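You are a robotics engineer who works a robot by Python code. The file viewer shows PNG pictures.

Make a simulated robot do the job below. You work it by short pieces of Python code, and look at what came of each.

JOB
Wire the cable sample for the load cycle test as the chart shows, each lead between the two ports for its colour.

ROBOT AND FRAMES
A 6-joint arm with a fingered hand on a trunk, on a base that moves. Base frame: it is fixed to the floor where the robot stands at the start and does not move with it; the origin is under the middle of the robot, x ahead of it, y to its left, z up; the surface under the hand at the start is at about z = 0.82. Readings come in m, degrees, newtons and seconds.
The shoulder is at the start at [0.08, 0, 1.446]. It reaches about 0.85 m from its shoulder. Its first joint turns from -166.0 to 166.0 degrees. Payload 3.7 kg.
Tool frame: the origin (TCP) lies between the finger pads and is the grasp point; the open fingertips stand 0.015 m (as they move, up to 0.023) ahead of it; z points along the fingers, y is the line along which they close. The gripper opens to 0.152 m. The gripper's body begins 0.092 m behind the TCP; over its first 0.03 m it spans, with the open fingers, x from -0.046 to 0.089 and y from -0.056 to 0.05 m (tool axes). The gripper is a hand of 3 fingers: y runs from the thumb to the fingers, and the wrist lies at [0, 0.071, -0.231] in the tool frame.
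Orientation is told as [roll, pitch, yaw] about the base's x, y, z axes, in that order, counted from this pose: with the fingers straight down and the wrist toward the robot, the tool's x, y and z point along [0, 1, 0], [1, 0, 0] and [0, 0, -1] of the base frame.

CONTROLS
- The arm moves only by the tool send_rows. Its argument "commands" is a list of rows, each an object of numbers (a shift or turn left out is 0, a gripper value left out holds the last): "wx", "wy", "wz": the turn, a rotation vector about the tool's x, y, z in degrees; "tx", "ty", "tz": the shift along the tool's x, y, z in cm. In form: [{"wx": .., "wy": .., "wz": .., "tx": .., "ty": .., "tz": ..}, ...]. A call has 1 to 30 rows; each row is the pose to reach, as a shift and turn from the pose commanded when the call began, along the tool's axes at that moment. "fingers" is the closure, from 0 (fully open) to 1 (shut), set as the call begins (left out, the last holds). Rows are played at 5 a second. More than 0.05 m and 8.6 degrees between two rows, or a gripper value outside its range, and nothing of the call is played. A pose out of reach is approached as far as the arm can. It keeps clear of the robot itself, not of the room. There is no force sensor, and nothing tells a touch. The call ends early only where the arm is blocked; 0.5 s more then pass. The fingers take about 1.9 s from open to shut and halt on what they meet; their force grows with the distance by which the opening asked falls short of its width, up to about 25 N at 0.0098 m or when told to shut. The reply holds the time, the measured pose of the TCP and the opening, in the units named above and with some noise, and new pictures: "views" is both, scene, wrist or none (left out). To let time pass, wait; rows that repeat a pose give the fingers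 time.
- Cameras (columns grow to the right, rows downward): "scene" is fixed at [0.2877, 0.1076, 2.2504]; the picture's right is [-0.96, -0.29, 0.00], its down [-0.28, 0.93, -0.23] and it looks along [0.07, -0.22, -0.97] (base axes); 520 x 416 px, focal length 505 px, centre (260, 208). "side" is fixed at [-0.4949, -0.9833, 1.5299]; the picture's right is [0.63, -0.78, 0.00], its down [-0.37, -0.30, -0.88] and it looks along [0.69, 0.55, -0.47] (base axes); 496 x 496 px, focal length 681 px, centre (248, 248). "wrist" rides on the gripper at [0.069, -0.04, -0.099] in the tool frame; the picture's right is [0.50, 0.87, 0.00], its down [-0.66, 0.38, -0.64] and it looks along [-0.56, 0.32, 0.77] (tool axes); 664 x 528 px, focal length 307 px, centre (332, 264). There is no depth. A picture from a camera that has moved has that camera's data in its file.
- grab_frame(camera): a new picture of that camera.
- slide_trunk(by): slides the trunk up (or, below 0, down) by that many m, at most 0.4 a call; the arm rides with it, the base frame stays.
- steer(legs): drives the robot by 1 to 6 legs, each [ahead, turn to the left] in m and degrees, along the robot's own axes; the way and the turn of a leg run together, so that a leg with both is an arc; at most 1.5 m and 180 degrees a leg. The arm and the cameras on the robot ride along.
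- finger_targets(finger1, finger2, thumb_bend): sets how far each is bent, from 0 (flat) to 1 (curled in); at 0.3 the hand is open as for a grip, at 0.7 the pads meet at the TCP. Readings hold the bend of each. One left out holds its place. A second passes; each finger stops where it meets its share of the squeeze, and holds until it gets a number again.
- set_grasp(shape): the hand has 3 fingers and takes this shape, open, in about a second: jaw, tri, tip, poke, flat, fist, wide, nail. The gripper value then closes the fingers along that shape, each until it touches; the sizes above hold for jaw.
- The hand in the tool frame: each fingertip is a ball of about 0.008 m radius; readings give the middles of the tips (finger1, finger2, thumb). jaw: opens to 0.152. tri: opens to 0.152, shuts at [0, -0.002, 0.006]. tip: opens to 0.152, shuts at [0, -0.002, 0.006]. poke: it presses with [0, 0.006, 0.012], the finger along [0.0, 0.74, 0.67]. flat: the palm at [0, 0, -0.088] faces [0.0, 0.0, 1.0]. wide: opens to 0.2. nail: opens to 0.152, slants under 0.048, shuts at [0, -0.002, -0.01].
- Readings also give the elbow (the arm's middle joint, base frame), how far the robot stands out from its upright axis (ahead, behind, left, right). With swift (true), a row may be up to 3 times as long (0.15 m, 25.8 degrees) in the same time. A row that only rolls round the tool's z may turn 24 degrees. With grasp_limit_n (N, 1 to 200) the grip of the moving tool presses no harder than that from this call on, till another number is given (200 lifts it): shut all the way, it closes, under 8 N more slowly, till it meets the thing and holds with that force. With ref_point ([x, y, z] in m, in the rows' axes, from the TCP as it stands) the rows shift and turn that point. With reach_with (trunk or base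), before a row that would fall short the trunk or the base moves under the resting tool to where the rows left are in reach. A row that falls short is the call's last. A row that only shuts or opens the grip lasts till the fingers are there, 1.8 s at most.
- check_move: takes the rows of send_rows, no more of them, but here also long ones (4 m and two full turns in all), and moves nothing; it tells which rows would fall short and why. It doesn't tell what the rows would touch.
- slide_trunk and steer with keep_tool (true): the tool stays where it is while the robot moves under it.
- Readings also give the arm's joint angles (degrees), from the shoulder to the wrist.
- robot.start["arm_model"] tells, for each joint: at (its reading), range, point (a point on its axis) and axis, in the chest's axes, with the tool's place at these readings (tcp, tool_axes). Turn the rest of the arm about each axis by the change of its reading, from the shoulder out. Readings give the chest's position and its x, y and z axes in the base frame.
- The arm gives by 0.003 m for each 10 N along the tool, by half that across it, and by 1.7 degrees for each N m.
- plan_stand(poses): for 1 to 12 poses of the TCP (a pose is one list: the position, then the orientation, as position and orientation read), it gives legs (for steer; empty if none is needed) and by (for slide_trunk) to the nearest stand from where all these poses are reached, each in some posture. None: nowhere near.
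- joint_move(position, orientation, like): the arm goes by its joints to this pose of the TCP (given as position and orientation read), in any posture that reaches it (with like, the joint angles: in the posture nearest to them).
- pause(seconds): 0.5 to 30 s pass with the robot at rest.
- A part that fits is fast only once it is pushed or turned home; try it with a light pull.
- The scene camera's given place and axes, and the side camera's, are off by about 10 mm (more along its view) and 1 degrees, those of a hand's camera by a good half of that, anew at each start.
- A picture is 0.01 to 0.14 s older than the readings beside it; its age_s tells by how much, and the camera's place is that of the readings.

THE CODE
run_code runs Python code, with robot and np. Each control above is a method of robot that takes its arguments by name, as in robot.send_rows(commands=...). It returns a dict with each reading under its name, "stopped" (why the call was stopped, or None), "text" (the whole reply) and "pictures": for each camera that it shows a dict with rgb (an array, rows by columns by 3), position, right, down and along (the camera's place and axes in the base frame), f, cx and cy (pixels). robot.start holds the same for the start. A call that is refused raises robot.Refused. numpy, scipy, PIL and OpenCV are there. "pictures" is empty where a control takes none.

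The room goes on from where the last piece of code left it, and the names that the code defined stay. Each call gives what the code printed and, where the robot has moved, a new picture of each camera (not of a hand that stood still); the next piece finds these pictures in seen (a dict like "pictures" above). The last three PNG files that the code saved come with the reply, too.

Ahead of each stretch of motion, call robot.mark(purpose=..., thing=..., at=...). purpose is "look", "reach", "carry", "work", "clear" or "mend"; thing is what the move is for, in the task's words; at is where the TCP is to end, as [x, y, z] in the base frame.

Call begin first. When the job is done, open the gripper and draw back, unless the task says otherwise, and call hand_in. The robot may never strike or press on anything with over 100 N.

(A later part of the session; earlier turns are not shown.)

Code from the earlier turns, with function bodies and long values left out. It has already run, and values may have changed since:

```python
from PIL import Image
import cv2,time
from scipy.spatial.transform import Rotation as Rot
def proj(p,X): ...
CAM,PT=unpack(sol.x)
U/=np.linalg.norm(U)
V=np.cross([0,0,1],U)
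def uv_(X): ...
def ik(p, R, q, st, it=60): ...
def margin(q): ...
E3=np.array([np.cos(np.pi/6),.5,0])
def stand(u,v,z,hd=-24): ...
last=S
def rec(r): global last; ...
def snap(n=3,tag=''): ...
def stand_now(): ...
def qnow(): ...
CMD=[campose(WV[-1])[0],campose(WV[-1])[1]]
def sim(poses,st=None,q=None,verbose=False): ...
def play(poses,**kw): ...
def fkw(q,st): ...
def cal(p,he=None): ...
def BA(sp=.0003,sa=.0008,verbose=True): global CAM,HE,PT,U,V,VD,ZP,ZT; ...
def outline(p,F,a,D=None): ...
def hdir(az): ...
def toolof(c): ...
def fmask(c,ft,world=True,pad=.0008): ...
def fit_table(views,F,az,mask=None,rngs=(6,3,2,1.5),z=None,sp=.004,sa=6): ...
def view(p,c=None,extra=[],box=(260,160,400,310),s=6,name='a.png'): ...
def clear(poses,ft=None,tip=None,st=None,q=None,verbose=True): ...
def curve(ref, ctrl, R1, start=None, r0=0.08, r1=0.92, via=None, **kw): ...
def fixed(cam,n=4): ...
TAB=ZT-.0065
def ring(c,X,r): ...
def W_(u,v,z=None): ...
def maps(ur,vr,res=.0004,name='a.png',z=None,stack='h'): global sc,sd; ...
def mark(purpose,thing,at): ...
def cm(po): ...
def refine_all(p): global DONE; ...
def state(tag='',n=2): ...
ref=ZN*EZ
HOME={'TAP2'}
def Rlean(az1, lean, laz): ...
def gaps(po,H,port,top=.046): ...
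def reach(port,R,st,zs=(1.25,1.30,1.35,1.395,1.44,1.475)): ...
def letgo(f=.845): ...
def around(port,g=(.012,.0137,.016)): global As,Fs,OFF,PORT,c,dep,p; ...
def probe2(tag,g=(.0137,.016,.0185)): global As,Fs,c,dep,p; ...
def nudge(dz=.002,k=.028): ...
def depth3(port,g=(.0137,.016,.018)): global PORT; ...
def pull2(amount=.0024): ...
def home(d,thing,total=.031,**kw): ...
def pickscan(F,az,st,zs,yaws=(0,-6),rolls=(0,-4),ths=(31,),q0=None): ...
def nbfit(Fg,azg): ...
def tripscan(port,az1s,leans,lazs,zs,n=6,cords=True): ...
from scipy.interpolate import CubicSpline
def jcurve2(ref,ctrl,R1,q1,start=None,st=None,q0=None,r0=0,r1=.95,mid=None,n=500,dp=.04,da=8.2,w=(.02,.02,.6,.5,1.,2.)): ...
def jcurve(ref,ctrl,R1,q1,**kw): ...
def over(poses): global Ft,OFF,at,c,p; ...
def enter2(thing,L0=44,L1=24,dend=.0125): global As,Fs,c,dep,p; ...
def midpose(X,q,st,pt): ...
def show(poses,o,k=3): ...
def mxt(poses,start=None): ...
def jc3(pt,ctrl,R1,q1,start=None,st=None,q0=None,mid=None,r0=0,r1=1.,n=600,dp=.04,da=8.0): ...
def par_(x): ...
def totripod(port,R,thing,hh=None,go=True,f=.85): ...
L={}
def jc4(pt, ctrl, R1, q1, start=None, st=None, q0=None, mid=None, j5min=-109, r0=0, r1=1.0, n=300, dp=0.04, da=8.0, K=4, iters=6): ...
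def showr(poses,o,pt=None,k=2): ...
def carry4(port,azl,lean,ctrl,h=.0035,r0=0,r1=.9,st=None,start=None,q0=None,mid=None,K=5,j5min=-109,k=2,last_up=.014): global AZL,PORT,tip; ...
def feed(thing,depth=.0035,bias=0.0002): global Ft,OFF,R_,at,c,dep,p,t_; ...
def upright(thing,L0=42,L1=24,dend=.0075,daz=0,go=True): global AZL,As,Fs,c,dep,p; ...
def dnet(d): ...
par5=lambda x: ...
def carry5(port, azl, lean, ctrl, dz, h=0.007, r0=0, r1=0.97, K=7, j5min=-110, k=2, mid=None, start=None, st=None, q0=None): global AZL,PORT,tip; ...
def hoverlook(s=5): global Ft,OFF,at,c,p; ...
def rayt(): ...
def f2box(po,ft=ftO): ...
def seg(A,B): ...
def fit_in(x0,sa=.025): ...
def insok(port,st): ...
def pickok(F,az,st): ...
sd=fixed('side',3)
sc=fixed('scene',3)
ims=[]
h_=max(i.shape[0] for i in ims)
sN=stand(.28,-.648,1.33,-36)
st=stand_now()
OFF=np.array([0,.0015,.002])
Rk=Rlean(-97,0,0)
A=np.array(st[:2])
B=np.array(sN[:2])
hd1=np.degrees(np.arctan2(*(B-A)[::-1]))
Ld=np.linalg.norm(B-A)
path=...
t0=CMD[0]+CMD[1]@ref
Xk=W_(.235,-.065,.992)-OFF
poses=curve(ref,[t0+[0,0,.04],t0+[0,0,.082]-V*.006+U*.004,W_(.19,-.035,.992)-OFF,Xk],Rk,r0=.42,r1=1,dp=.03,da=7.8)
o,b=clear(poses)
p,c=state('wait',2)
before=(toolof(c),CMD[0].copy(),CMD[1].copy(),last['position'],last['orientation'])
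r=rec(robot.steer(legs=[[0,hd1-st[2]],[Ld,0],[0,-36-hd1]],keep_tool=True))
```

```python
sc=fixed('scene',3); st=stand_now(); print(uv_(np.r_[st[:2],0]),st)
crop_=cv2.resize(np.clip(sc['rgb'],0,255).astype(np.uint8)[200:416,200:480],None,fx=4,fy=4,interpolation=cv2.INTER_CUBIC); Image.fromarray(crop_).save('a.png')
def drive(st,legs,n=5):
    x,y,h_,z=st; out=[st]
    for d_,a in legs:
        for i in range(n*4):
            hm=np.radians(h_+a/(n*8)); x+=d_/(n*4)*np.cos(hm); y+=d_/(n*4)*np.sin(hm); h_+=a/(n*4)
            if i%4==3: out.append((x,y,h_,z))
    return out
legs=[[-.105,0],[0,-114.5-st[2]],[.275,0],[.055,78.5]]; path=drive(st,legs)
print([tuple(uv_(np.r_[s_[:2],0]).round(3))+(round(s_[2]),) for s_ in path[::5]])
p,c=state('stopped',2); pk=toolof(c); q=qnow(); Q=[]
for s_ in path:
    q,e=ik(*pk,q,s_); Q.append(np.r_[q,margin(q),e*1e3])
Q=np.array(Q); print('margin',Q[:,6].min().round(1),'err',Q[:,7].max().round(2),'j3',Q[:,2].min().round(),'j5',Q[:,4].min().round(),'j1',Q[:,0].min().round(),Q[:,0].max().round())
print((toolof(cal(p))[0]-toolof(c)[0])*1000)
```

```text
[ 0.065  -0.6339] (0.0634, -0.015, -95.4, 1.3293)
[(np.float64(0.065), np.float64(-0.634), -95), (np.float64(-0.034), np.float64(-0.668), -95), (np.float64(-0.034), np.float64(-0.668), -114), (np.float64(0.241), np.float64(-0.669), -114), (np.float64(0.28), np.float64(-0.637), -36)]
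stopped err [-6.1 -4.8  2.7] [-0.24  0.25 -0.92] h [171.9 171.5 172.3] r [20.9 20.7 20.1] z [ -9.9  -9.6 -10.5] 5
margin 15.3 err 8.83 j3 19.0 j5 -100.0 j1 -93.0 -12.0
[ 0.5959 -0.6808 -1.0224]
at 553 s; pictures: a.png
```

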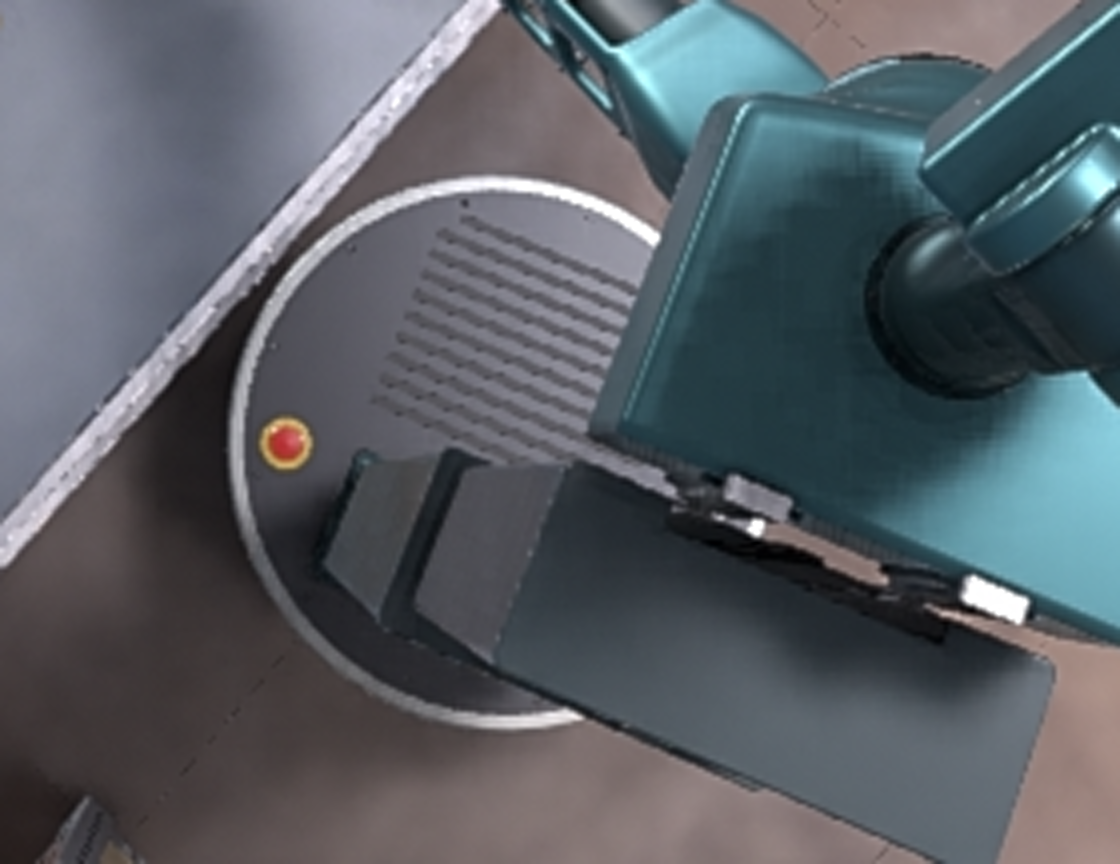

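```python
dv=hdir(st[2])*-.105; pk2=(pk[0]+dv,pk[1]); print(uv_(pk2[0]+pk2[1]@ref),(pk2[0]+pk2[1]@ref)[2]); q=qnow(); Q=[]
for s_ in path[5:]:
    q,e=ik(*pk2,q,s_); Q.append(np.r_[q,margin(q),e*1e3])
print(np.array(Q).round(0))
view(p,name='a.png',box=(0,0,400,400),s=3,extra=[(proj(c,np.linspace(W_(.15,0,.925),W_(.15,0,.99),5)),(255,0,0))]);
```

```text
[ 0.1438 -0.1017] 0.992735573213853
[[ -54.   46.   73.   35.  -97.  128.   18.    0.]
 [ -58.   47.   72.   35.  -96.  128.   19.    0.]
 [ -62.   47.   70.   35.  -95.  127.   20.    0.]
 [ -66.   48.   68.   35.  -94.  127.   21.    0.]
 [ -70.   49.   66.   34.  -93.  126.   22.    0.]
 [ -74.   50.   64.   34.  -92.  126.   23.    0.]
 [ -80.   48.   69.   32.  -92.  132.   23.    0.]
 [ -86.   47.   71.   29.  -90.  137.   25.    0.]
 [ -92.   47.   72.   26.  -88.  142.   27.    0.]
 [ -98.   48.   70.   23.  -85.  146.   26.    0.]
 [-104.   50.   65.   20.  -81.  150.   22.    0.]
 [ -90.   46.   73.   19.  -84.  153.   19.    0.]
 [ -75.   42.   82.   19.  -88.  155.   17.    0.]
 [ -60.   38.   89.   19.  -92.  157.   15.    0.]
 [ -43.   35.   96.   19.  -95.  157.   15.    0.]
 [ -26.   32.  102.   20.  -98.  157.   15.    0.]]
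at 553 s; pictures: a.png
```

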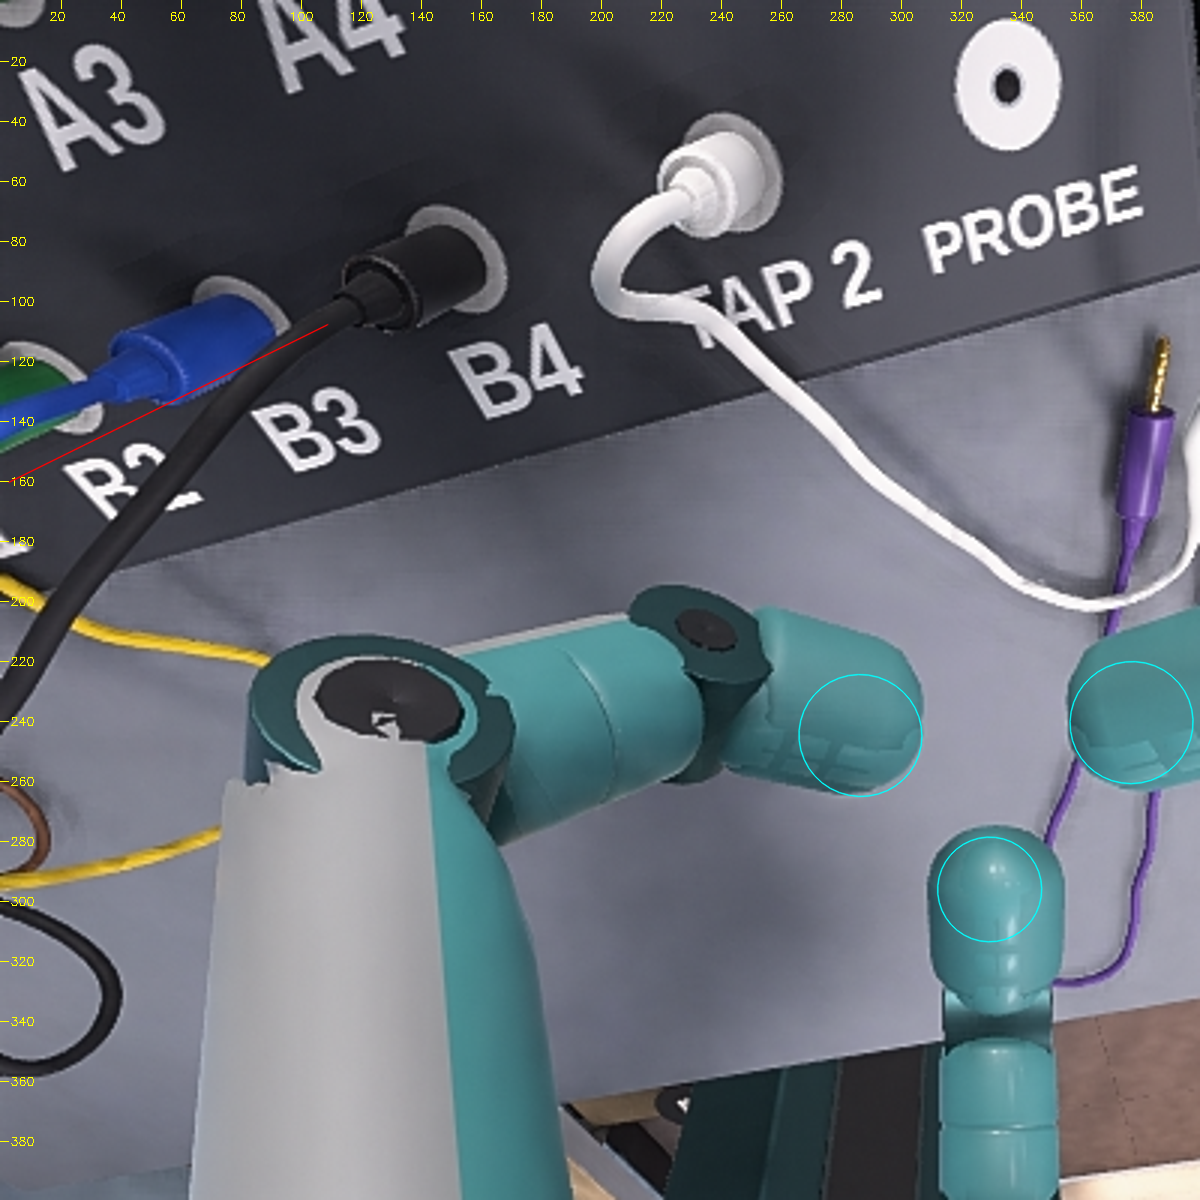

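```python
mark('mend','base to the stand for the right-hand ports',pk2[0])
r=rec(robot.steer(legs=[[-.105,0]])); print(r['stopped'],r['time'],r['robot x, y, heading'],uv_(np.r_[r['robot x, y, heading'][:2],0]))
if not r['stopped']:
    st=stand_now(); u0,v0=uv_(np.r_[st[:2],0]); legs=[[0,-114.5-st[2]],[.241-u0,0],[.055,78.5]]
    r=rec(robot.steer(legs=legs,keep_tool=True)); print(r['text']); print(uv_(np.r_[r['robot x, y, heading'][:2],0]))
```

```text
None 554.7 [0.07, 0.0945, -95.7] [-0.0376 -0.6727]
time: 575.0
position: [0.5186, -0.298, 0.9816]
orientation: [-0.1, -0.1, -157.2]
grip_width: 0.0247
shape: nail
bend: [0.7, 0.69, 0.56]
fingertips: [[0.0183, 0.0101, -0.0099], [-0.0184, 0.0095, -0.0096], [-0.0004, -0.0201, -0.0105]]
joint angles: [-26.2, 32.1, 0.0, 101.3, 20.2, -97.6, 157.1]
elbow: [0.2435, -0.2928, 1.0572]
trunk travel left (down, up): [-0.689, 0.151]
robot x, y, heading: [-0.0286, -0.212, -35.8]
stands out: [0.609, 0.268, 0.317, 0.304]
chest position: [-0.0319, -0.2109, 1.3281]
chest axes: [[0.8154, -0.5789, -0.0001], [0.5789, 0.8154, -0.0001], [0.0001, 0.0, 1.0]]
[ 0.2824 -0.6371]
at 575 s; pictures: scene, wrist, side
```

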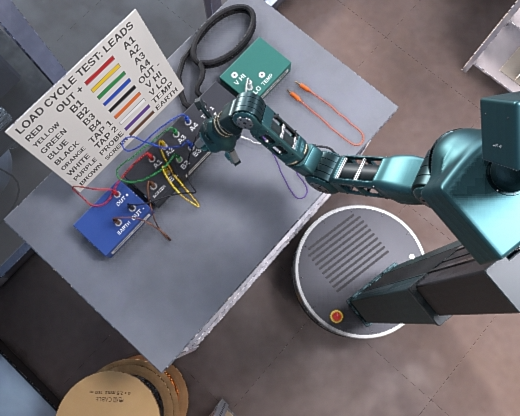

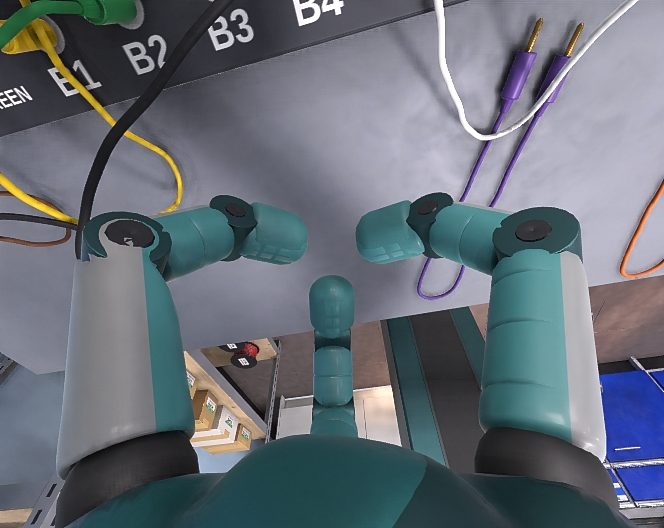

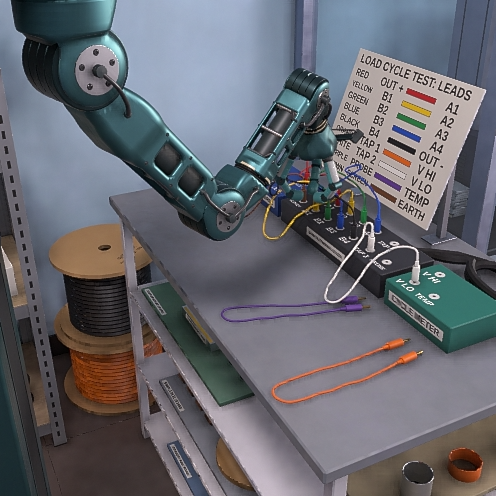

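```python
p=snap(3); c0=cal(p); a0,Ra0=toolof(c0); c=refine_all(p); a1,Ra1=toolof(c); print(c['used'],((a1-a0)*1000).round(1),np.degrees(Rot.from_matrix(Ra1@Ra0.T).as_rotvec()).round(2),a0,last['position'])
print('fk',((fkw(qnow(),stand_now())[0]-a0)*1000).round(1))
maps((.16,.54),(-.22,.10),res=.0005,z=ZT,name='b.png')
for nm,(u,v,a) in dict(p1=(.277,-.082,-43),p2=(.314,-.092,-43),o1=(.436,-.095,-22),o2=(.477,-.095,-22)).items():
    F_,a_,s_,E_=fit_table([sc,sd],W_(u,v,ZT),a,rngs=(3,2,1.5)); L[nm]=(F_,a_); print(nm,uv_(F_).round(4),round(a_,1),[len(e) for e in E_])
view(p,name='a.png',box=(0,0,664,264),s=2,extra=outline(c0,*[L['p1'][0],hdir(L['p1'][1])])+outline(c0,L['p2'][0],hdir(L['p2'][1]))+[(ring(c0,PT[n],.0095),(255,255,0)) for n in ('B1','B2')]);
```

```text
[('B1', 21), ('B2', 22)] [-0.3  0.3  0.3] [0.01 0.   0.01] [ 0.5182 -0.2983  0.9823] [0.5186, -0.298, 0.9816]
fk [ 2.4 -4.2 -0.9]
p1 [ 0.274 -0.08 ] -71.2 [44, 35]
p2 [ 0.3144 -0.09  ] -42.6 [44, 75]
o1 [ 0.4376 -0.0917] -24.4 [75, 75]
o2 [ 0.4768 -0.0947] -17.9 [75, 75]
at 575 s; pictures: b.png, a.png
```

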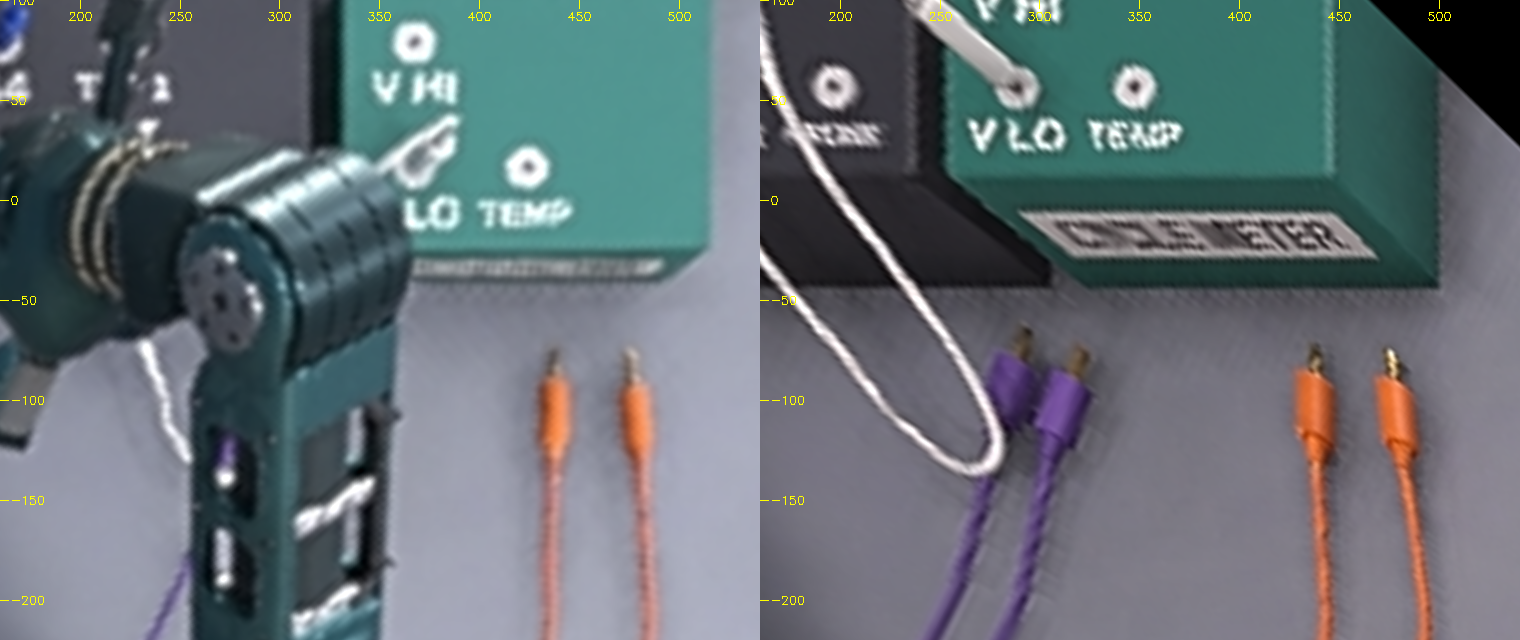

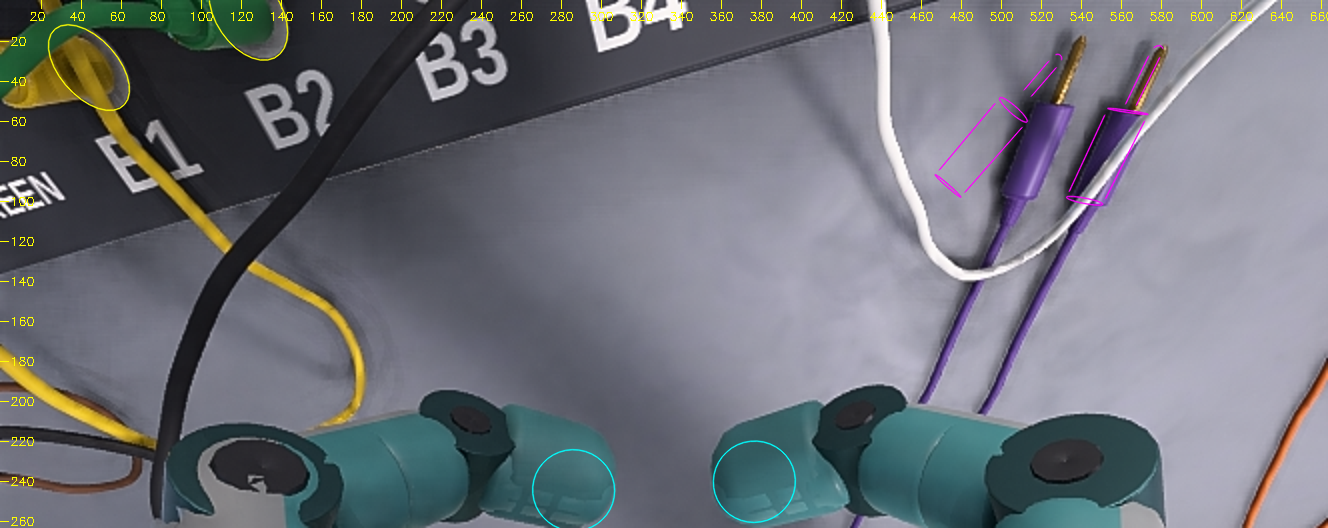

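```python
OFF=np.array([.0005,.001,.002]); CMD[0]=a1-OFF; CMD[1]=Ra1.copy()
R=Rlean(-83,2,-114); t1=PT['VLO']+[0,0,.0305]-OFF
poses=curve(ref,[W_(.25,-.05,.995)-OFF,t1+[0,0,.074]-U*.018-V*.008,t1+[0,0,.045],t1],R,r0=0,r1=.72,dp=.03,da=7.5); o,b=clear(poses); print(mxt(poses)); showr(poses,o,k=1)
assert o[:,7].min()>3 and o[:,2].min()>22
mark('reach','white lead, plug in V LO',poses[-1][0]); play(poses)
d=around('VLO',g=(.012,.0137,.016))
```

```text
rows 11 ik err 0.0 margin 16.3 at 2 maxdq 9.1 | [('f3', 'plug VLO', 5, 10), ('f2', 'plug VLO', 7, 10), ('f1', 'plug VLO', 8, 9), ('f1', 'box', 16, 10), ('f2', 'box', 17, 10), ('f3', 'box', 18, 10), ('palm', 'plug VLO', 43, 10)]
(np.float64(3.18), np.float64(0.031))
[ 0.151 -0.097] 0.991 [-25.  32. 101.  22. -98. 155.] tilt 0.0
[ 0.179 -0.084] 0.991 [-20.  33.  99.  25. -99. 152.] tilt 0.0
[ 0.203 -0.072] 0.991 [-17.  34.  97.  27. -99. 148.] tilt 0.0
[ 0.231 -0.059] 0.99 [-13.  36.  93.  30. -99. 144.] tilt 0.0
[ 0.256 -0.047] 0.988 [-10.  38.  89.  32. -98. 140.] tilt 1.0
[ 0.28  -0.035] 0.985 [ -7.  40.  84.  34. -98. 135.] tilt 1.0
[ 0.306 -0.022] 0.979 [ -4.  42.  77.  37. -97. 129.] tilt 1.0
[ 0.329 -0.01 ] 0.968 [ -1.  45.  69.  39. -96. 121.] tilt 2.0
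[ 0.346 -0.002] 0.946 [  1.  47.  60.  40. -93. 114.] tilt 2.0
[ 0.351 -0.   ] 0.918 [  1.  47.  53.  40. -88. 109.] tilt 2.0
[ 0.351 -0.   ] 0.905 [  1.  47.  50.  40. -86. 107.] tilt 2.0
around err [-0.2  0.6  1.8] [ 0.02 -0.11 -0.01] h [84.8 85.1 86.7] r [20.9 20.7 20.1] z [ -9.9  -9.6 -10.5] 4
depth 13.8 tilt [-0.3 -0. ] n 48 shift [0.9 0.4] s 25.0 [('TAP2', 46), ('PROBE', 24), ('VHI', 60), ('VLO', 47)]
at 578 s; pictures: scene, wrist, side, a.png
```

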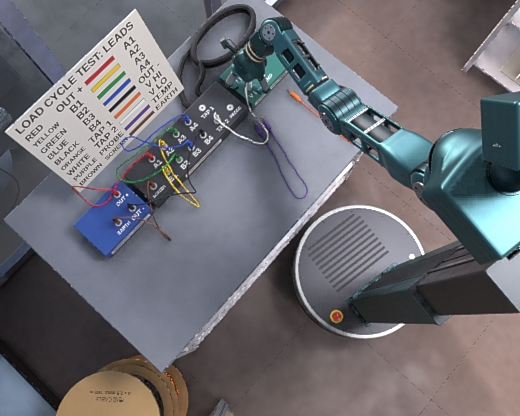

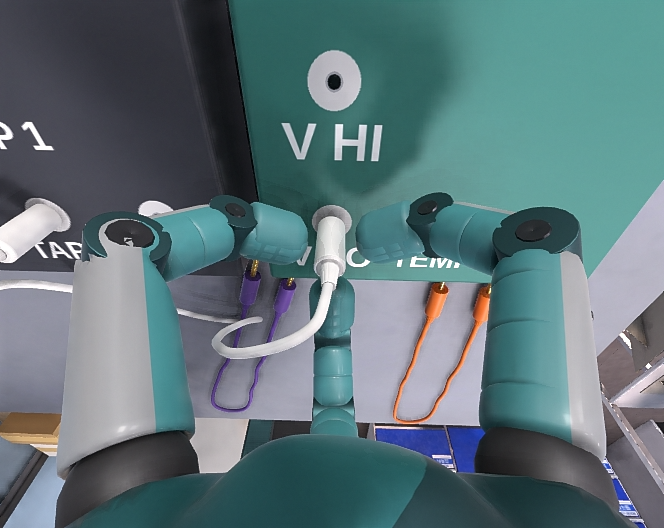

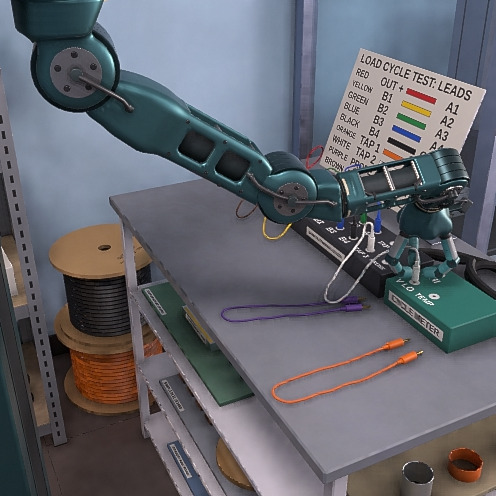

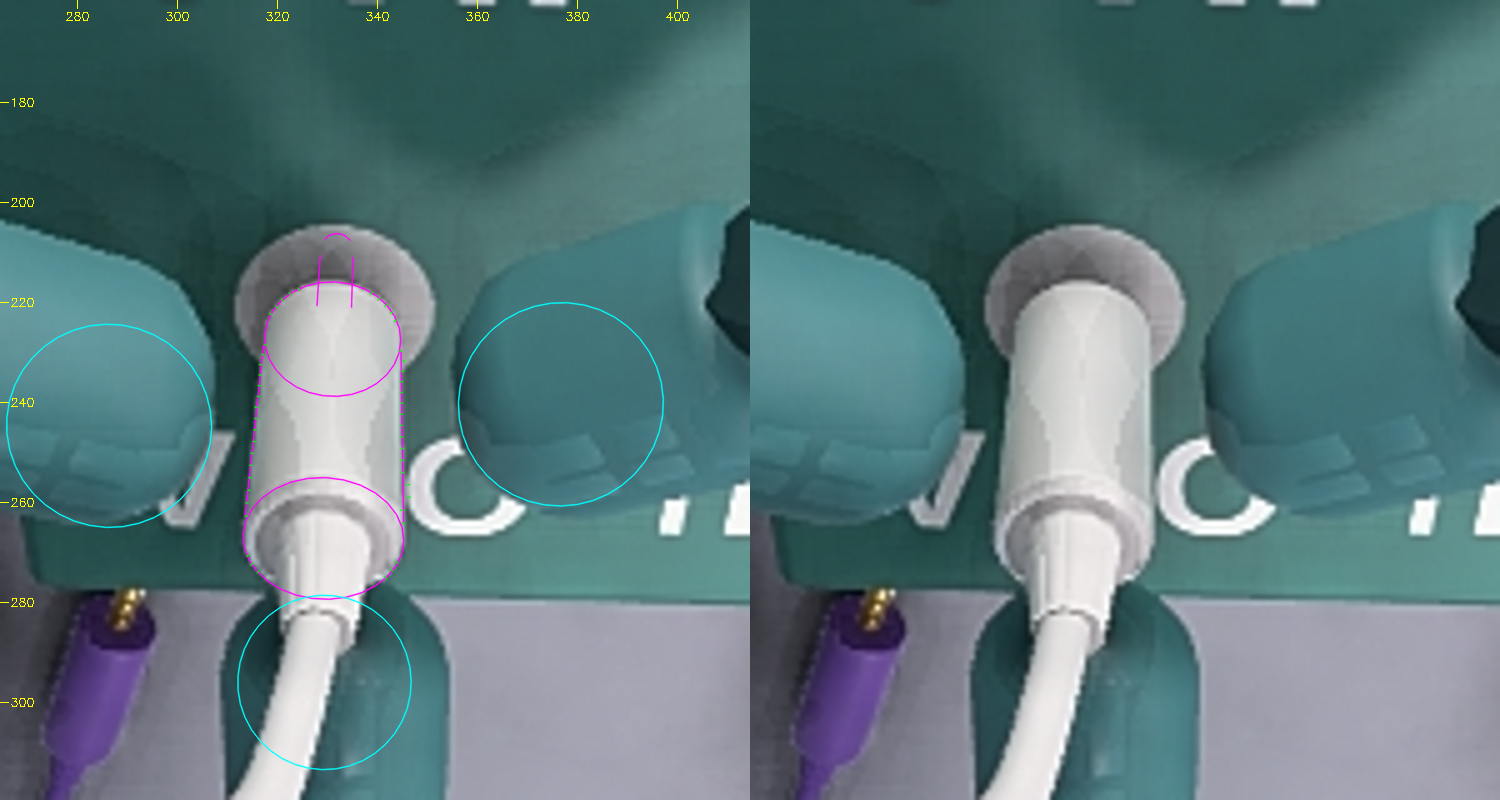

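```python
pV=p; cV=c
ok=home(d,'white lead, plug in V LO',total=.031); print(ok,HOME)
```

```text
press hand z 889.6 lag [ 0.2 -0.9 10.9] depth 19.0 tilt [0.2 0.3] s [25.  25.2 25.2] dist [12.3 12.7 10.7] 8
hand sank 6.3
pull hand z 890.7 lag [-0.1 -0.2 -2.2] depth 19.1 tilt [0.3 0.5] s [24.6 25.7 26.2] dist [12.2 12.6 10.8] 9
hand rose 1.1
free hand z 890.5 lag [-0.7  0.7 -0.2] depth 19.2 tilt [-0.3  0. ] s [24.6 25.1 25.4] dist [19.8 22.  19.7] 38
('VLO', 19.2, [None, (19.2, 6)])
True {'A2', 'OUT-', 'A3', 'B4', 'TAP2', 'B1', 'VLO', 'SCREEN', 'EARTH', 'B3', 'B2', 'OUT+', 'A1', 'A4'}
at 583 s; pictures: scene, wrist, side, a.png
```

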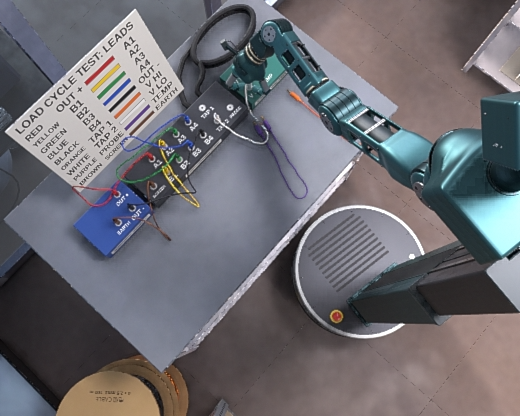

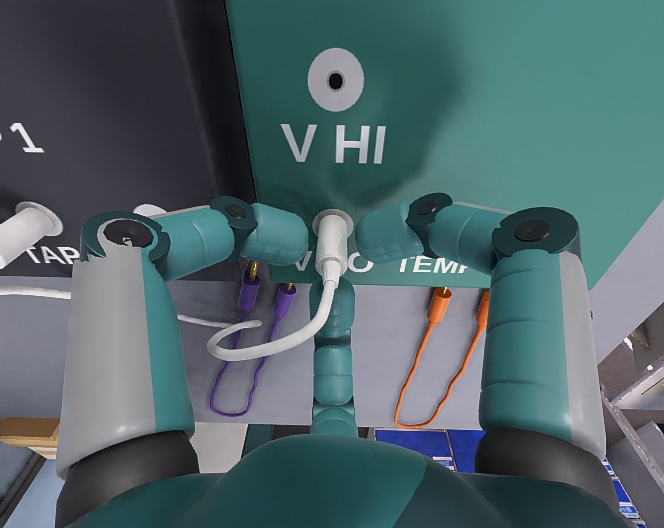

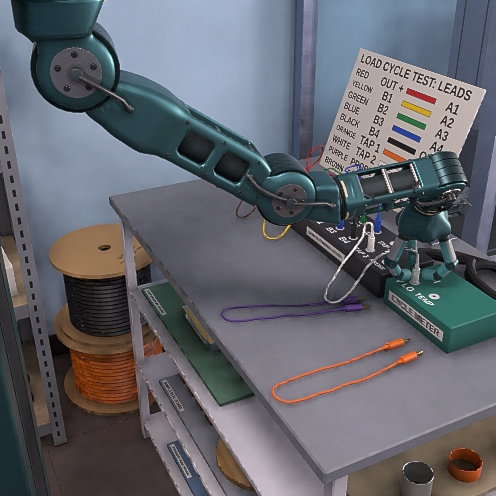

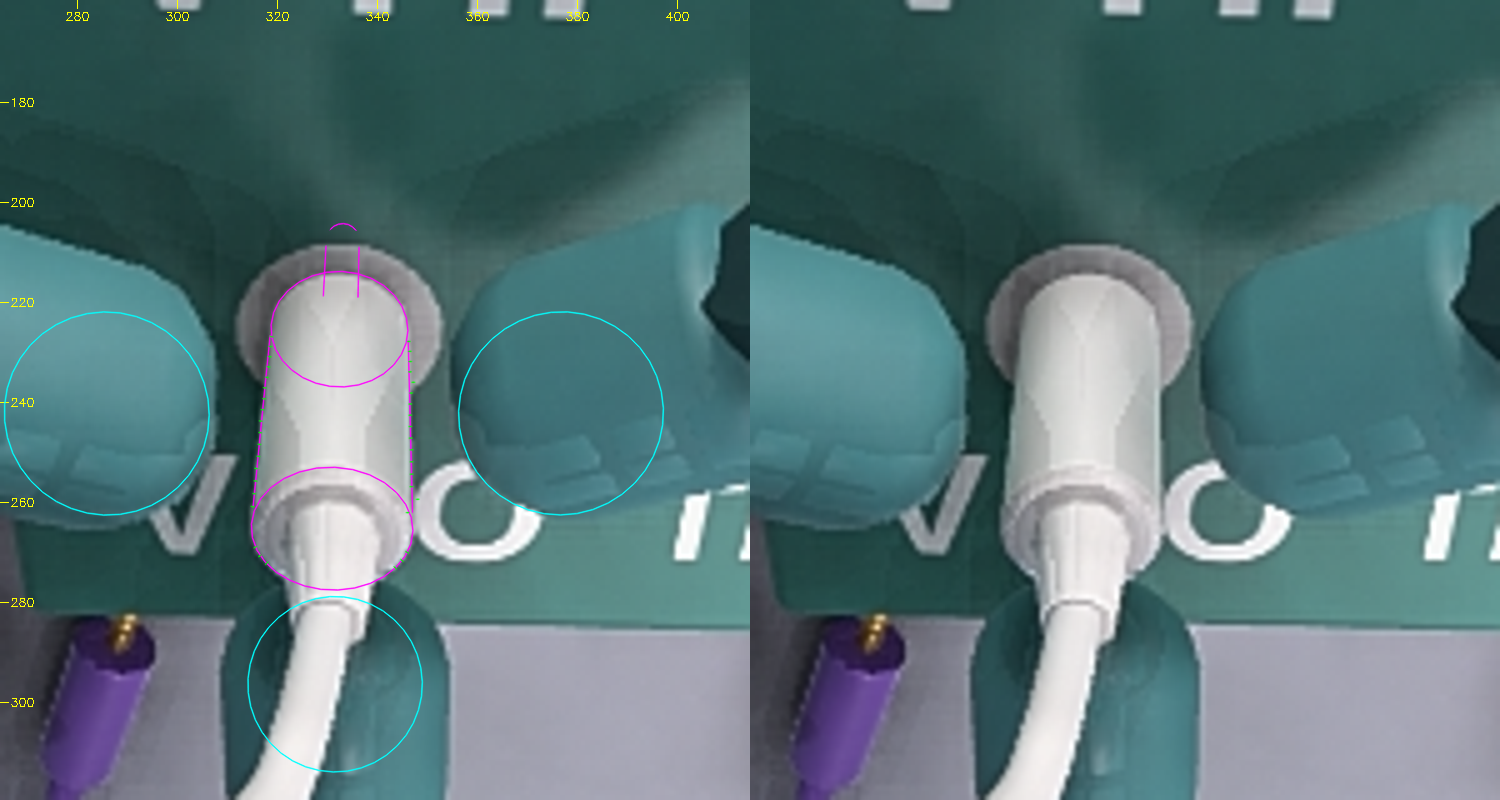

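```python
sd=fixed('side',5); sc=fixed('scene',5)
def zoom(k_,box,s_,pts=(),curves=()):
    im=cv2.resize(np.clip(k_['rgb'],0,255).astype(np.uint8)[box[1]:box[3],box[0]:box[2]],None,fx=s_,fy=s_,interpolation=cv2.INTER_CUBIC)
    for x in range((box[0]//10+1)*10,box[2],10): cv2.line(im,((x-box[0])*s_,0),((x-box[0])*s_,8),(255,255,0),1); cv2.putText(im,str(x),((x-box[0])*s_-12,20),0,.4,(255,255,0),1)
    for y in range((box[1]//10+1)*10,box[3],10): cv2.line(im,(0,(y-box[1])*s_),(8,(y-box[1])*s_),(255,255,0),1); cv2.putText(im,str(y),(10,(y-box[1])*s_+4),0,.4,(255,255,0),1)
    for P in curves: cv2.polylines(im,[((proj(k_,np.array(P))-box[:2])*s_).astype(np.int32).reshape(-1,1,2)],False,(255,0,0),1)
    for X in pts: cv2.circle(im,tuple(((proj(k_,np.array([X]))[0]-box[:2])*s_).astype(int)),3,(255,0,0),-1)
    return im
Image.fromarray(np.hstack([zoom(sc,(200,70,300,170),8),zoom(sd,(315,215,425,315),8)])).save('a.png')
```

```text
at 583 s; pictures: a.png
```

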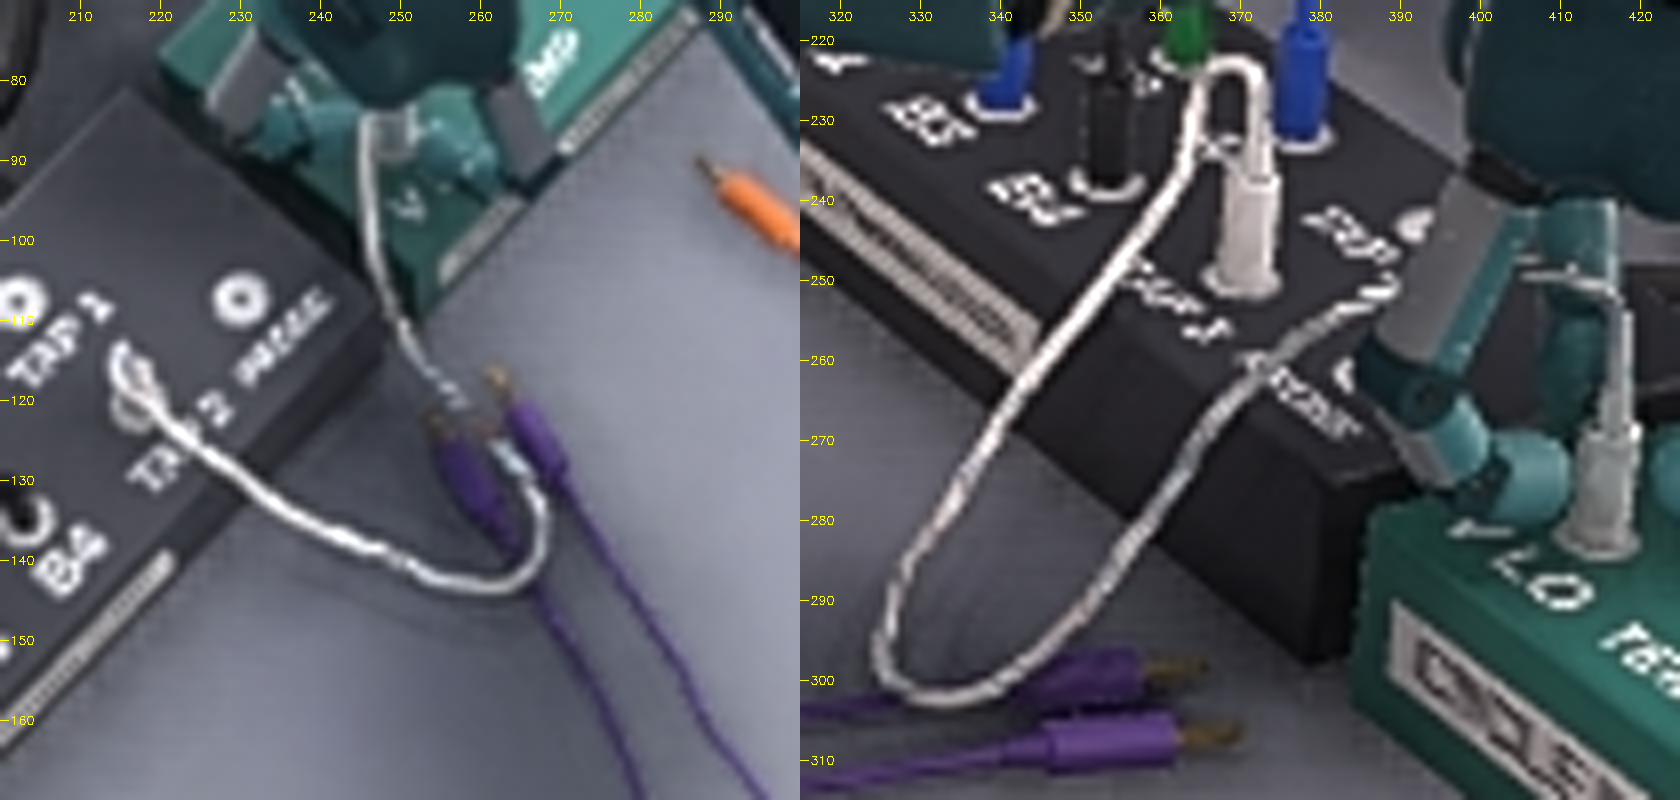

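```python
A_=np.array([(215.3,113.8),(218.8,120),(223.8,125),(231.3,131.3),(240,136.3),(248.8,140),(256.3,142.9),(261.9,143.4),(266.3,140.6),(267.9,135),(265.6,129.4),(261.3,123.8),(255.6,118.1),(250,111.9),(246.9,102.5),(245.8,92.5),(246,84.4)])
B_=np.array([(368.1,222.9),(365,225.6),(363.5,233.8),(358.8,242.5),(351.3,253.1),(343.1,263.1),(335.6,275),(328.8,285.6),(325.4,295.6),(328.1,300.6),(333.8,302.3),(341.3,300),(350,291.3),(358.8,280),(367.5,266.3),(377.5,257.5),(387.5,251.3),(407.5,248.8),(416.3,251.9)])
def dens(P,n):
    s=np.r_[0,np.cumsum(np.linalg.norm(np.diff(P,axis=0),axis=1))]; return CubicSpline(s,P)(np.linspace(0,s[-1],n))
from scipy.optimize import least_squares
from scipy.spatial import cKDTree
DA,DB=dens(A_,600),dens(B_,800); TA,TB=cKDTree(DA),cKDTree(DB)
X0=np.array([W_(*x) for x in [(.21,0,.925),(.21,-.01,.94),(.215,-.04,.925),(.23,-.075,.89),(.245,-.11,.86),(.26,-.135,.835),(.285,-.125,.84),(.295,-.09,.87),(.295,-.055,.91),(.315,-.025,.935),(.34,-.005,.94),(.35,0,.925)]])
def res(x):
    P=dens(np.r_[X0[:1],x.reshape(-1,3),X0[-1:]],60); a,b=proj(sc,P[4:-6]),proj(sd,P[3:-3]); Pd=dens(np.r_[X0[:1],x.reshape(-1,3),X0[-1:]],400)
    return np.r_[TA.query(a)[0],TB.query(b)[0],cKDTree(proj(sc,Pd)).query(A_)[0],cKDTree(proj(sd,Pd)).query(B_)[0],(x-X0[1:-1].ravel())*30,np.diff(P,3,axis=0).ravel()*300]
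s_=least_squares(res,X0[1:-1].ravel(),x_scale=.01,max_nfev=60); WH=dens(np.r_[X0[:1],s_.x.reshape(-1,3),X0[-1:]],25)
print(np.c_[[uv_(x) for x in WH],WH[:,2]].round(3).tolist(),np.linalg.norm(np.diff(WH,axis=0),axis=1).sum())
p,c=state('',2)
L['p1']=fit_table([sc,sd],W_(.289,-.083,ZT),-43,rngs=(2,1.5))[:2]; L['p2']=fit_table([sc,sd],W_(.314,-.09,ZT),-43,rngs=(2,1.5))[:2]; print([(uv_(L[k][0]),L[k][1]) for k in ('p1','p2')])
Image.fromarray(np.hstack([zoom(sc,(200,70,300,170),6,curves=[WH]),zoom(sd,(315,215,425,315),6,curves=[WH]),cv2.resize(view(p,box=(140,230,340,430),s=3,name=None,extra=[(proj(c,dens(WH,200)),(255,0,0))]),(600,600))])).save('a.png')
```

```text
[[0.21, 0.0, 0.925], [0.204, -0.006, 0.938], [0.204, -0.013, 0.925], [0.206, -0.022, 0.904], [0.208, -0.034, 0.889], [0.211, -0.048, 0.879], [0.215, -0.062, 0.871], [0.221, -0.076, 0.862], [0.227, -0.09, 0.853], [0.235, -0.105, 0.845], [0.245, -0.122, 0.837], [0.257, -0.133, 0.832], [0.274, -0.136, 0.829], [0.288, -0.128, 0.833], [0.293, -0.115, 0.842], [0.293, -0.099, 0.856], [0.291, -0.084, 0.87], [0.288, -0.07, 0.883], [0.287, -0.059, 0.896], [0.291, -0.048, 0.908], [0.298, -0.037, 0.92], [0.31, -0.025, 0.93], [0.325, -0.011, 0.937], [0.34, -0.001, 0.937], [0.35, -0.0, 0.925]] 0.43715934780699434
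 err [-0.9  1.3  1.7] [ 0.03  0.07 -0.03] h [79.8 80.5 80.6] r [20.6 20.2 20.6] z [-10.3 -10.3  -9.8] 4
[(array([ 0.2883, -0.082 ]), np.float64(-43.330033339799186)), (array([ 0.3158, -0.0911]), np.float64(-44.21388007604733))]
at 583 s; pictures: a.png
```

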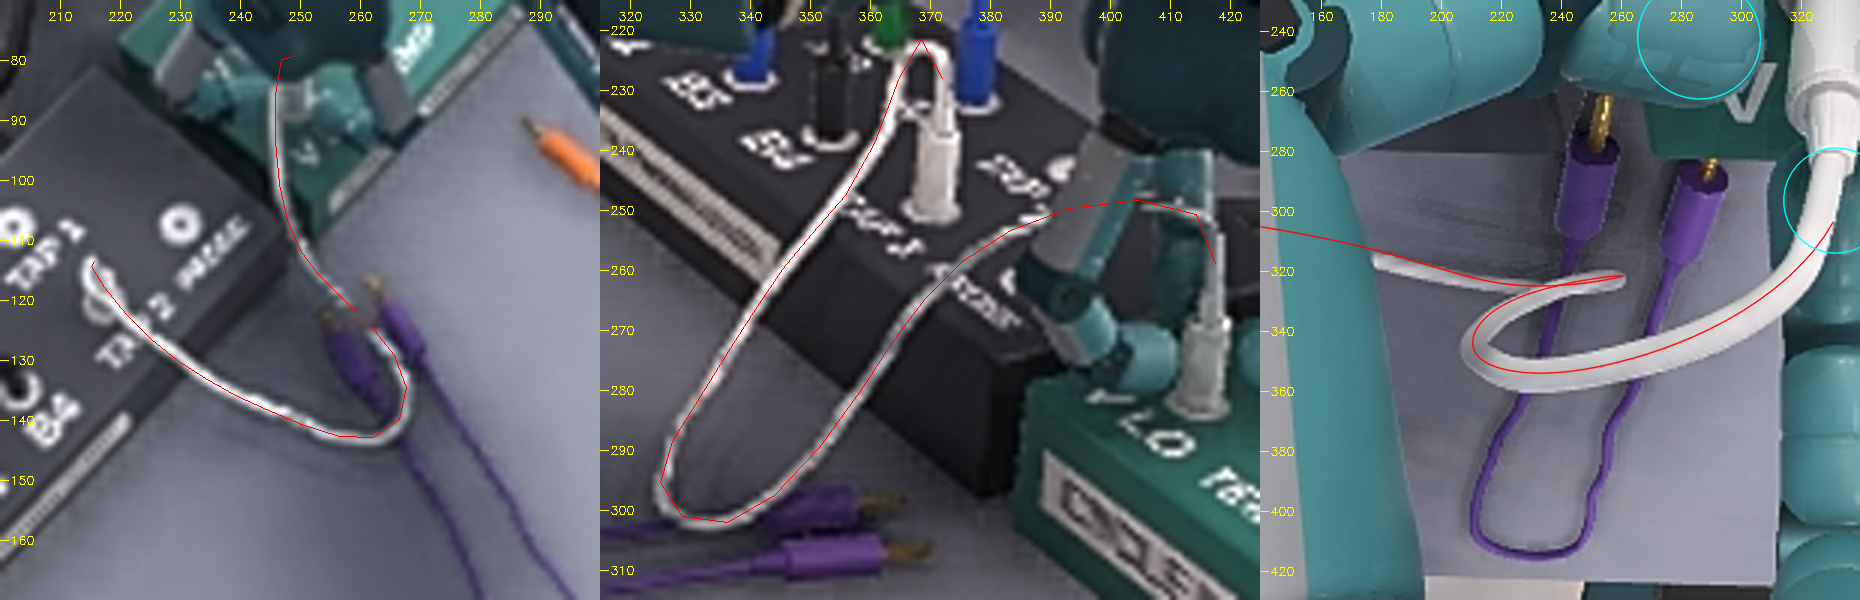

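```python
rP=.046; ftP=np.array([E3*rP,np.array([-E3[0],.5,0])*rP,[0,-rP,0]])+[0,0,.006]; ptP=ftP[2].copy()
def pk_pose(u,v,h_,az1=-110,lean=12,pt=None):
    R=Rlean(az1,lean,az1+120); return W_(u,v,TAB+h_)-R@(ptP if pt is None else pt),R
mid=(L['p1'][0]+L['p2'][0])/2-hdir(-43.7)*.017; um,vm=uv_(mid); print(um,vm)
for nm,po in (('above',pk_pose(um+.018,vm,.03)),('down',pk_pose(um,vm,.0095)),('right',pk_pose(um+.06,vm-.018,.0095)),('back',pk_pose(.29,-.092,.026,lean=4)),('left',pk_pose(.17,-.092,.026,lean=4))):
    print(nm,end=' '); o,b=clear([po],ft=ftP,q=np.array([0,30,80,20,-80,130.])); print('   ',o[0,:6].round(),[(uv_(po[0]+po[1]@x).round(3),round(float((po[0]+po[1]@x)[2]-TAB),3)) for x in ftP[:2]])
```

```text
0.2963790345474435 -0.10259411092400147
above rows 1 ik err 0.0 margin 21.1 at 0 maxdq 0 | [('f3', 'table', 20, 0), ('f1', 'table', 35, 0), ('f2', 'table', 35, 0), ('f3', 'box', 38, 0), ('cam', 'plug VLO', 41, 0), ('cam', 'box', 71, 0), ('f3', 'plug VLO', 77, 0)]
    [ -4.  21.  95.  18. -94. 143.] [(array([ 0.385, -0.136]), 0.044), (array([ 0.319, -0.181]), 0.044)]
down rows 1 ik err 0.0 margin 25.5 at 0 maxdq 0 | [('f3', 'table', -1, 0), ('f1', 'table', 14, 0), ('f2', 'table', 14, 0), ('cam', 'plug VLO', 23, 0), ('f3', 'box', 33, 0), ('cam', 'box', 50, 0), ('palm', 'box', 66, 0)]
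    [ -7.  20.  92.  17. -89. 144.] [(array([ 0.367, -0.136]), 0.024), (array([ 0.301, -0.181]), 0.024)]
right rows 1 ik err 0.0 margin 22.2 at 0 maxdq 0 | [('f3', 'table', -1, 0), ('f1', 'table', 14, 0), ('f2', 'table', 14, 0), ('f3', 'box', 48, 0), ('cam', 'box', 52, 0), ('cam', 'plug VLO', 60, 0), ('palm', 'box', 79, 0)]
    [  2.  18.  94.  20. -93. 137.] [(array([ 0.427, -0.154]), 0.024), (array([ 0.361, -0.199]), 0.024)]
back rows 1 ik err 0.0 margin 28.9 at 0 maxdq 0 | [('f3', 'table', 16, 0), ('f1', 'table', 21, 0), ('f2', 'table', 21, 0), ('f3', 'box', 33, 0), ('cam', 'plug VLO', 40, 0), ('cam', 'box', 69, 0), ('f1', 'box', 75, 0)]
    [ -5.  17.  97.  23. -86. 143.] [(array([ 0.362, -0.127]), 0.031), (array([ 0.296, -0.171]), 0.031)]
left rows 1 ik err 0.0 margin 13.7 at 0 maxdq 0 | [('f3', 'table', 16, 0), ('f1', 'table', 21, 0), ('f2', 'table', 21, 0), ('f3', 'box', 33, 0), ('cam', 'plug TAP2', 43, 0), ('f3', 'plug B4', 59, 0), ('cam', 'box', 69, 0)]
    [-22.  18.  96.  14. -81. 158.] [(array([ 0.242, -0.127]), 0.031), (array([ 0.176, -0.171]), 0.031)]
at 583 s; pictures: none, as the robot has not moved
```

```python
t0=CMD[0]+CMD[1]@ref; pa=cm(pk_pose(um+.022,vm,.04)); ta=pa[0]+pa[1]@ref; print(uv_(ta),ta[2])
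allp=curve(ref,[t0+[0,0,.035],t0+[0,0,.066]-V*.012+U*.004,W_(.372,-.075,.955),ta+[0,0,.028]+U*.012,ta],pa[1],r0=.25,r1=.85,dp=.03,da=7); o,b=clear(allp[:4]); o,b=clear(allp[4:],ft=ftP,q=o[-1,:6]); showr(allp,sim(allp),k=1); print(mxt(allp))
mark('clear','white lead, plug in V LO',allp[3][0]); play(allp[:4])
mark('reach','purple lead, plugs under the white cord',allp[-1][0]); play(allp[4:],fingers=.5)
p,c=state('poker',3); OFF=toolof(c)[0]-CMD[0]; print(last['fingertips'])
for k in ('p1','p2'):
    F_,a_,s_,E_=fit_table([c],*L[k],mask=fmask(c,last['fingertips'],pad=.0003),rngs=(6,4,2,1.5),z=TAB+.0065); print(k,uv_(F_),a_,len(E_[0]))
view(p,name='a.png',box=(0,100,400,400),s=3,extra=outline(c,L['p1'][0],hdir(L['p1'][1]))+outline(c,L['p2'][0],hdir(L['p2'][1]))+[(proj(c,dens(WH,200)[60:160]),(255,0,0))]);
```

```text
[ 0.3422 -0.1365] 0.8841661401392638
rows 4 ik err 0.0 margin 16.4 at 3 maxdq 8.9 | [('f3', 'plug VLO', 6, 0), ('f2', 'plug VLO', 7, 0), ('f1', 'plug VLO', 7, 0), ('f1', 'box', 28, 0), ('f2', 'box', 28, 0), ('f3', 'box', 28, 0), ('palm', 'plug VLO', 53, 0)]
rows 5 ik err 0.0 margin 13.9 at 1 maxdq 6.1 | [('f3', 'table', 28, 4), ('f3', 'plug VLO', 29, 0), ('f3', 'box', 34, 1), ('f1', 'table', 43, 4), ('f2', 'table', 43, 4), ('cam', 'plug VLO', 49, 4), ('f1', 'box', 53, 0)]
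[ 0.351 -0.001] 0.915 [  1.  47.  53.  40. -88. 109.] tilt 2.0
[ 0.353 -0.007] 0.943 [  2.  46.  60.  40. -93. 113.] tilt 2.0
[ 0.357 -0.022] 0.957 [  2.  44.  69.  37. -96. 120.] tilt 1.0
[ 0.362 -0.043] 0.958 [  1.  40.  77.  33. -99. 128.] tilt 4.0
[ 0.365 -0.07 ] 0.95 [   1.   36.   85.   28. -100.  134.] tilt 7.0
[ 0.363 -0.096] 0.937 [  -0.   31.   91.   24. -101.  139.] tilt 9.0
[ 0.357 -0.119] 0.92 [  -2.   27.   95.   20. -100.  143.] tilt 12.0
[ 0.347 -0.135] 0.896 [ -3.  23.  97.  19. -98. 143.] tilt 12.0
[ 0.342 -0.137] 0.884 [ -4.  22.  96.  18. -95. 143.] tilt 12.0
(np.float64(6.82), np.float64(0.03))
poker err [-1.   2.   0.6] [0.02 0.16 0.11] h [52.8 53.1 39.4] r [46.5 46.2 45.9] z [6.3 6.1 5.3] 0
[[0.0406, 0.0227, 0.0063], [-0.0401, 0.023, 0.0061], [0.0004, -0.0459, 0.0053]]
p1 [ 0.2867 -0.0821] -41.60735469764164 61
p2 [ 0.3146 -0.0914] -42.26174889127175 55
at 586 s; pictures: scene, wrist, side, a.png
```

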